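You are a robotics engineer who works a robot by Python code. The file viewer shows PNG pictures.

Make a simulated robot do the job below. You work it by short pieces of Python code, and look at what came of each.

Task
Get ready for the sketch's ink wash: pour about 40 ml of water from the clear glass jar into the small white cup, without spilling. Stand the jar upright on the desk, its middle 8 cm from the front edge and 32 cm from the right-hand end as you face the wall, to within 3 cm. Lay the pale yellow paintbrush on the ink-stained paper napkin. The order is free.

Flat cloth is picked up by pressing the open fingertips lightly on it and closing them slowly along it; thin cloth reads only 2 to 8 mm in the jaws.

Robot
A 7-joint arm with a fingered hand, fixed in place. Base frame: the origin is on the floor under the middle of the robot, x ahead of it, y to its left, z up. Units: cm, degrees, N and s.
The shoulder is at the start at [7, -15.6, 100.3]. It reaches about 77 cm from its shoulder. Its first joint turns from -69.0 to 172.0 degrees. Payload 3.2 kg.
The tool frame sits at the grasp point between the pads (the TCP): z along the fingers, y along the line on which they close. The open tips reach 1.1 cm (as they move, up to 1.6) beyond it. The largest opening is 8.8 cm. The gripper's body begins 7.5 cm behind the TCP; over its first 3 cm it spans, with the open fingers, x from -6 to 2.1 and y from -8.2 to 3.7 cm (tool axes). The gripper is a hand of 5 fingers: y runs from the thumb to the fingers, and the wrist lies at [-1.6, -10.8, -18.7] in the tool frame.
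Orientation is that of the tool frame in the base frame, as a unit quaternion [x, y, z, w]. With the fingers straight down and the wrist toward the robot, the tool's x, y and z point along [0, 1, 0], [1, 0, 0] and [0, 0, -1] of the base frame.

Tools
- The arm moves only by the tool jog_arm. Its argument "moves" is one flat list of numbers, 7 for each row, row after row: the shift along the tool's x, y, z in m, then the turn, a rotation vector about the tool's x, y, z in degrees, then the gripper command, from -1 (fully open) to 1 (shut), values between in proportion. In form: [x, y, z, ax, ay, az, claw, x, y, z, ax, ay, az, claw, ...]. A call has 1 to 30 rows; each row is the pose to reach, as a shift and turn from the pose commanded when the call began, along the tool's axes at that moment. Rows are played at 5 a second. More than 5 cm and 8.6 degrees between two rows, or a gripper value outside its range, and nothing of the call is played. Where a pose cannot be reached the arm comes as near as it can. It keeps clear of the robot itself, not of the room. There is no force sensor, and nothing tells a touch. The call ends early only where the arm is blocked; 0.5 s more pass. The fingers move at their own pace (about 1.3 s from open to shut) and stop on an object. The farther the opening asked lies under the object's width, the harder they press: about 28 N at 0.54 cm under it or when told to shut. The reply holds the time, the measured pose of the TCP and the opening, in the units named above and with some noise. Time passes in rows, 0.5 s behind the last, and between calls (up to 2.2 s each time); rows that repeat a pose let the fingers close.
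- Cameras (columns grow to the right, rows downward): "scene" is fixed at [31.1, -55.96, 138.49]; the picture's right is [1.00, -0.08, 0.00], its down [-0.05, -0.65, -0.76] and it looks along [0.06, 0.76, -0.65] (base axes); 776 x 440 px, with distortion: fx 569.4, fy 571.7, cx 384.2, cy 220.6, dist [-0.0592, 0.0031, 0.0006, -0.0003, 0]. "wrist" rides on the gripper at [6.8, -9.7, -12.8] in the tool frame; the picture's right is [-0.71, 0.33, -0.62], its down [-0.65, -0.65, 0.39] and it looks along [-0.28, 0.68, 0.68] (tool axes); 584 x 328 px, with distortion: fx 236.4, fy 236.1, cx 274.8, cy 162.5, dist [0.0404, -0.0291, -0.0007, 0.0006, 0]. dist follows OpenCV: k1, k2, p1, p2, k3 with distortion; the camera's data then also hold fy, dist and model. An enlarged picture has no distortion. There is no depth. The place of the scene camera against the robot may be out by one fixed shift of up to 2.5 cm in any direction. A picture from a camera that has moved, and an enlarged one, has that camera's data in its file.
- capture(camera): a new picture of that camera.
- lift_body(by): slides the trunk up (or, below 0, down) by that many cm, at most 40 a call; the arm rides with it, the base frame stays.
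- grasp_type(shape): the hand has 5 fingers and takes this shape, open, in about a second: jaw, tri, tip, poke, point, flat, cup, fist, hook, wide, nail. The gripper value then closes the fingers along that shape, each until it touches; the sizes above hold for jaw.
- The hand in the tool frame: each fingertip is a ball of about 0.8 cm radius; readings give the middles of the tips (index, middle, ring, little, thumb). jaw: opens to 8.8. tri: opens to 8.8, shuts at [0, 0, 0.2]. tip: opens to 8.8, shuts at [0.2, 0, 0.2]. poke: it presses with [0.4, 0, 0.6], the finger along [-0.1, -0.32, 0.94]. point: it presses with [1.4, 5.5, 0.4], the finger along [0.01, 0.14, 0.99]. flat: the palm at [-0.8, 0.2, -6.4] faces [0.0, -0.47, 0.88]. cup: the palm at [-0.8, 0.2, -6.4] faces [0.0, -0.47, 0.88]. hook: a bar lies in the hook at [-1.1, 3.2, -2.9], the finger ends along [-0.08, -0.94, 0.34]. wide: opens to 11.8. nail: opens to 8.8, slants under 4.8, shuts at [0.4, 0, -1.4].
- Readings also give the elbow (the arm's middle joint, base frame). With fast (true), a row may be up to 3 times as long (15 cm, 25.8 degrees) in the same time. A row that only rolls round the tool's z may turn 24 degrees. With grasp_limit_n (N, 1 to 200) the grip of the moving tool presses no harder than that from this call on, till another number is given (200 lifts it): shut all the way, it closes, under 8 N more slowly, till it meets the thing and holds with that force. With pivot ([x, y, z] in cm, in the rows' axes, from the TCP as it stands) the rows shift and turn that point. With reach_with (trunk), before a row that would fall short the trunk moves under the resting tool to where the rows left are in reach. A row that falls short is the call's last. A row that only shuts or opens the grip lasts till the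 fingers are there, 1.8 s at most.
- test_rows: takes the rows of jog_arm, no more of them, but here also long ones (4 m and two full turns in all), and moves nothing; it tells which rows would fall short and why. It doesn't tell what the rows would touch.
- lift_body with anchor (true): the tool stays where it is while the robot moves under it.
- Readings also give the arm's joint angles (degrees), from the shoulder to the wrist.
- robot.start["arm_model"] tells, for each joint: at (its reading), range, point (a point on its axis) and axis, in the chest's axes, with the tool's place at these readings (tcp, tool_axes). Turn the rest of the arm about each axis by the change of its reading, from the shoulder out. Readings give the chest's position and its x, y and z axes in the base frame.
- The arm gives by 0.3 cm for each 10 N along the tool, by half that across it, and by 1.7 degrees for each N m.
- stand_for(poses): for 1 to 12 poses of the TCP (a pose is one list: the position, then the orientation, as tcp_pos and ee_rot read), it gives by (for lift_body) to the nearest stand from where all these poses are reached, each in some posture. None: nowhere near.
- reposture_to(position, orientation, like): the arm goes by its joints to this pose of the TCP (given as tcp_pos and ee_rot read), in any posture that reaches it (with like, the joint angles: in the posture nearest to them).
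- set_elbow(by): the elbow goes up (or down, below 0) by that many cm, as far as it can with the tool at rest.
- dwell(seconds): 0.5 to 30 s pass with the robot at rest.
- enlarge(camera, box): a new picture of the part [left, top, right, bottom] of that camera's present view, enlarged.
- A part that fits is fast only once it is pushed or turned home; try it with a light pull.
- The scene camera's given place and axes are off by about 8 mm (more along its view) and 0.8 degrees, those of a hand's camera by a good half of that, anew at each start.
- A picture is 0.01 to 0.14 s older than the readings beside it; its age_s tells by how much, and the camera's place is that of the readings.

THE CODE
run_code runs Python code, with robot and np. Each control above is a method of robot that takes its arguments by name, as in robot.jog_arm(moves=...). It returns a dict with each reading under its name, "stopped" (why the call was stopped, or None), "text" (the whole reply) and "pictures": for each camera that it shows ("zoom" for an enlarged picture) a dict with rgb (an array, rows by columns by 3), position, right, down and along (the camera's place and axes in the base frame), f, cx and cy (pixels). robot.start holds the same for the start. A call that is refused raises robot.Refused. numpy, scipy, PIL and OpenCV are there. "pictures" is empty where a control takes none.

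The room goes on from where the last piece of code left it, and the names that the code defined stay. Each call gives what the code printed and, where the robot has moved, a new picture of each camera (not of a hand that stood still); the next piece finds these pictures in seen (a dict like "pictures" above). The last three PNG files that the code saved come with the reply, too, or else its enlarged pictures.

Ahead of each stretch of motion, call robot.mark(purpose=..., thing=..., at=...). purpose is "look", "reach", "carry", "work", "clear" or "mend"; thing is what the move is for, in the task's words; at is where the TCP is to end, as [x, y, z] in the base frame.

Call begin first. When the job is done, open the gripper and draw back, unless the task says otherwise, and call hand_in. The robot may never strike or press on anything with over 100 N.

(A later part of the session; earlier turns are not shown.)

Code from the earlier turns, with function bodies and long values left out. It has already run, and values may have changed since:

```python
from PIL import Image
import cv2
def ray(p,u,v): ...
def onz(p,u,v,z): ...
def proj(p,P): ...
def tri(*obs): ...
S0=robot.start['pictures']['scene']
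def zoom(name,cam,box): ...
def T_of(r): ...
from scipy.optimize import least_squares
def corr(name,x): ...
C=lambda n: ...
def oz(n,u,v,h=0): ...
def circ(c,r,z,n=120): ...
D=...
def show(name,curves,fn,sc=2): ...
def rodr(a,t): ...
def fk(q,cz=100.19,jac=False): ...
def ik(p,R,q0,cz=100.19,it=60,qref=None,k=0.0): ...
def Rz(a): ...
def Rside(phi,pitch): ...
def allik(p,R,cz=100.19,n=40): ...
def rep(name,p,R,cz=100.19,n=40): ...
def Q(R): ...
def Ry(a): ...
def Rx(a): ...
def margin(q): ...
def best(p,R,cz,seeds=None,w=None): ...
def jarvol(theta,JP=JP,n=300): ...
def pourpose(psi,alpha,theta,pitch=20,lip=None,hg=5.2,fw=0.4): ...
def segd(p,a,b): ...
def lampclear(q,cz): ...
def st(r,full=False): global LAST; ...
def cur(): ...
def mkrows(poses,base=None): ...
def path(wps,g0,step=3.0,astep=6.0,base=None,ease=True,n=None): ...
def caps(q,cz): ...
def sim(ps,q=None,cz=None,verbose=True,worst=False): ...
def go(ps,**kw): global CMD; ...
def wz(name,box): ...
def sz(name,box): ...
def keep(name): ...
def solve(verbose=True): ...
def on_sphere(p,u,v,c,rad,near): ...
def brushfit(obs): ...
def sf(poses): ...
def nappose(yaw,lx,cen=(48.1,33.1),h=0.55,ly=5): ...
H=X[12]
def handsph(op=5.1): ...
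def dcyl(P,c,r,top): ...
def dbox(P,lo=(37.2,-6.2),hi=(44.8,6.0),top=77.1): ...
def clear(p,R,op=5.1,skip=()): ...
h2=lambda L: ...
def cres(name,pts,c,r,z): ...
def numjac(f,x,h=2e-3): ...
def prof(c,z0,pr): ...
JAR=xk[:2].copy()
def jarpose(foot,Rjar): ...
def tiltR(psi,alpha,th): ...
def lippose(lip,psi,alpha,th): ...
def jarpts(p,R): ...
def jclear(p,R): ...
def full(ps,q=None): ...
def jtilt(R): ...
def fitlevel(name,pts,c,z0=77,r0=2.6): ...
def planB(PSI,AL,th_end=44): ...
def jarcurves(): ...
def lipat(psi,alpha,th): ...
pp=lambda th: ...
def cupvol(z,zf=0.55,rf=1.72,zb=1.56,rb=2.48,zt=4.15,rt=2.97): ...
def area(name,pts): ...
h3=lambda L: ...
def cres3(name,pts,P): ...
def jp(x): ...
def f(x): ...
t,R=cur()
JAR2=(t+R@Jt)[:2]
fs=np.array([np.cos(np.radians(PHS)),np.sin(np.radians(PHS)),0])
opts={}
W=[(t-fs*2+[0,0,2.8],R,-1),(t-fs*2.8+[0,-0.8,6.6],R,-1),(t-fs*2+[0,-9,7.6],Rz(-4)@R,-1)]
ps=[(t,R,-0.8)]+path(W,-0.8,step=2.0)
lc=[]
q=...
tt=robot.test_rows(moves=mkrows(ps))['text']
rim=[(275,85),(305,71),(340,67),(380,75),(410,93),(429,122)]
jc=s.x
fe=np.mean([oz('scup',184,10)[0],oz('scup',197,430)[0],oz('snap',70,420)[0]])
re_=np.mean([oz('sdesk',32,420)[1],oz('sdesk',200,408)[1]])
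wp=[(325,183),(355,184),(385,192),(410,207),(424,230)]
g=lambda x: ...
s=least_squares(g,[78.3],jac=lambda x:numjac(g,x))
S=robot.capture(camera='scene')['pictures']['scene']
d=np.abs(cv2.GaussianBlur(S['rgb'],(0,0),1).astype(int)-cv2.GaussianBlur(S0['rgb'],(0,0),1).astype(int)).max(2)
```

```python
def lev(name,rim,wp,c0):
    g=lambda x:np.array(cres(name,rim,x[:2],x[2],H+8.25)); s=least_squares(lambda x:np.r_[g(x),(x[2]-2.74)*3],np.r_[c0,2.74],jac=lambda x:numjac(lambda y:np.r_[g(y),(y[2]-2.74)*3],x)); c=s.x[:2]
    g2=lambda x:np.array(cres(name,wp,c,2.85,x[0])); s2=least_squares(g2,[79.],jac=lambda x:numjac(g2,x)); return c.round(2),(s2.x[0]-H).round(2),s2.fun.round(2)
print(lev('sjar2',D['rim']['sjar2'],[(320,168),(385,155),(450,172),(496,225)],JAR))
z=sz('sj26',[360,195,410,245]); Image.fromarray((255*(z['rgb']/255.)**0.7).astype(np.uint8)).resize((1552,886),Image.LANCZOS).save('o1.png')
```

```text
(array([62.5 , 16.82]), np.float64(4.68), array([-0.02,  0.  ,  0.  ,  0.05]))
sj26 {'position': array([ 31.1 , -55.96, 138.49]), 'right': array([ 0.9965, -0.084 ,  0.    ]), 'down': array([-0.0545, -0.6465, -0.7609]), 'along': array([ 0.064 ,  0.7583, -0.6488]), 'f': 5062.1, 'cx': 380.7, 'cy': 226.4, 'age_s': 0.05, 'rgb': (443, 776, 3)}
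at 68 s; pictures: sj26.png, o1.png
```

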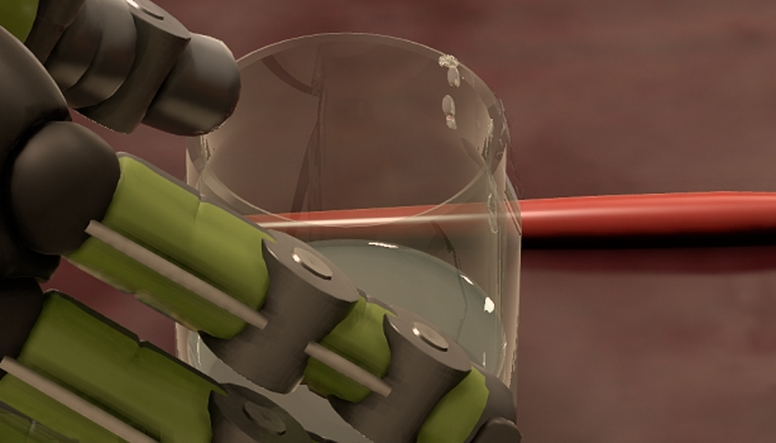

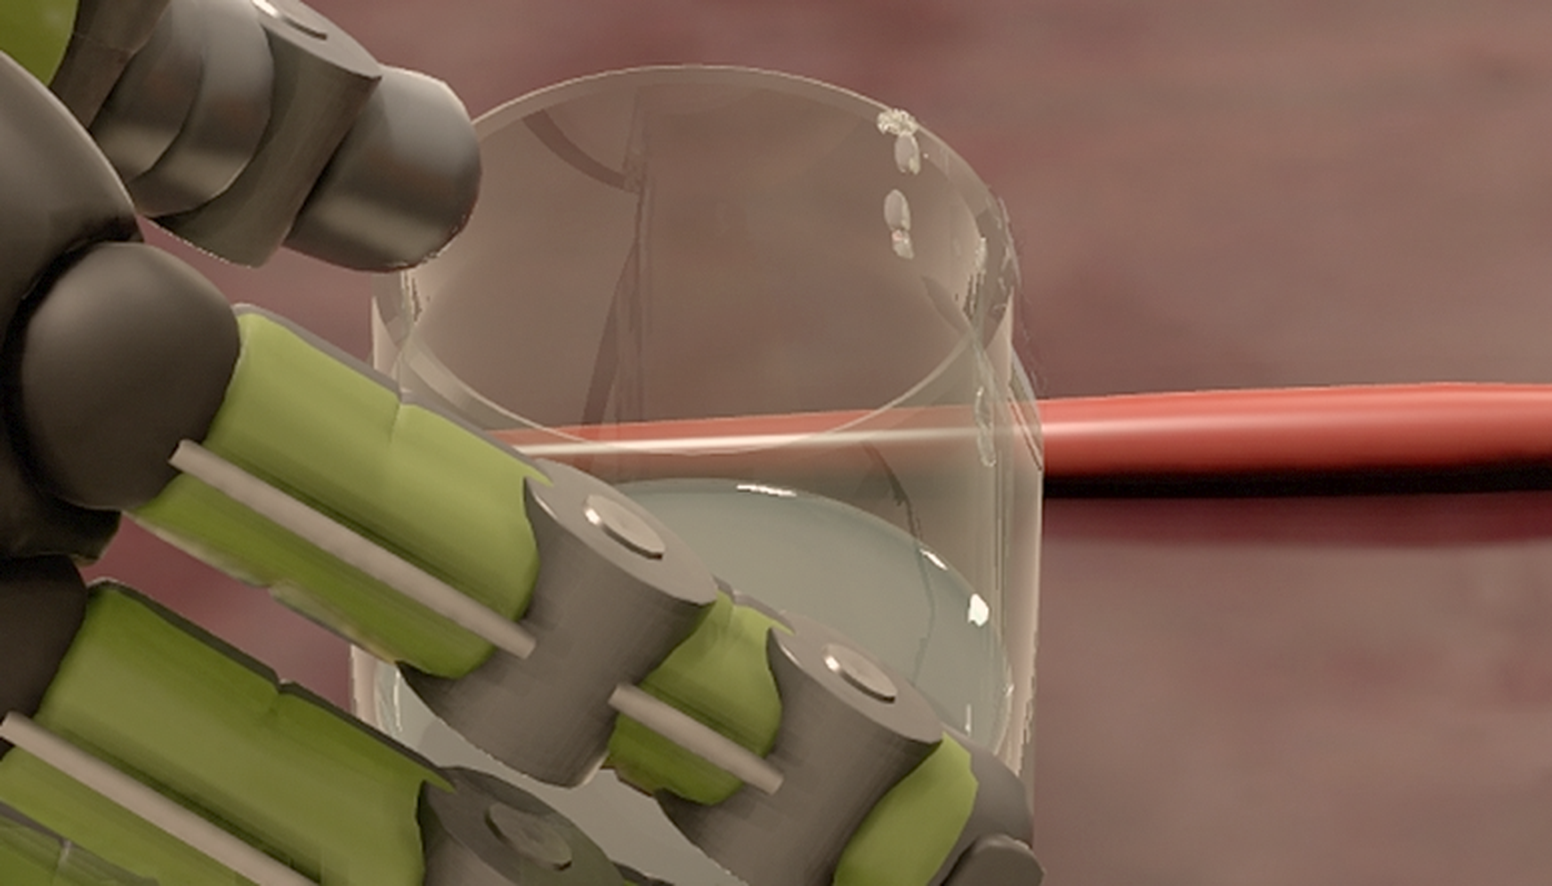

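```python
c,l,e=lev('sj26',h2([(475,122),(540,88),(620,69),(695,65),(780,73),(860,100),(960,160),(372,295),(1012,280)]),h2([(625,484),(690,478),(770,485),(850,507),(920,543),(975,600),(1004,680)]),jc)
print(c,l,e,'left jar',(4.68-l)*np.pi*2.85**2,(4.68-l)*np.pi*2.9**2)
```

```text
[37.89 11.01] 3.32 [ 0.01  0.02  0.01 -0.   -0.   -0.03 -0.04] left jar 34.703917407145006 35.932280134698615
at 68 s; pictures: none, as the robot has not moved
```

Request:
hand_in()

```text
Handed in.
```

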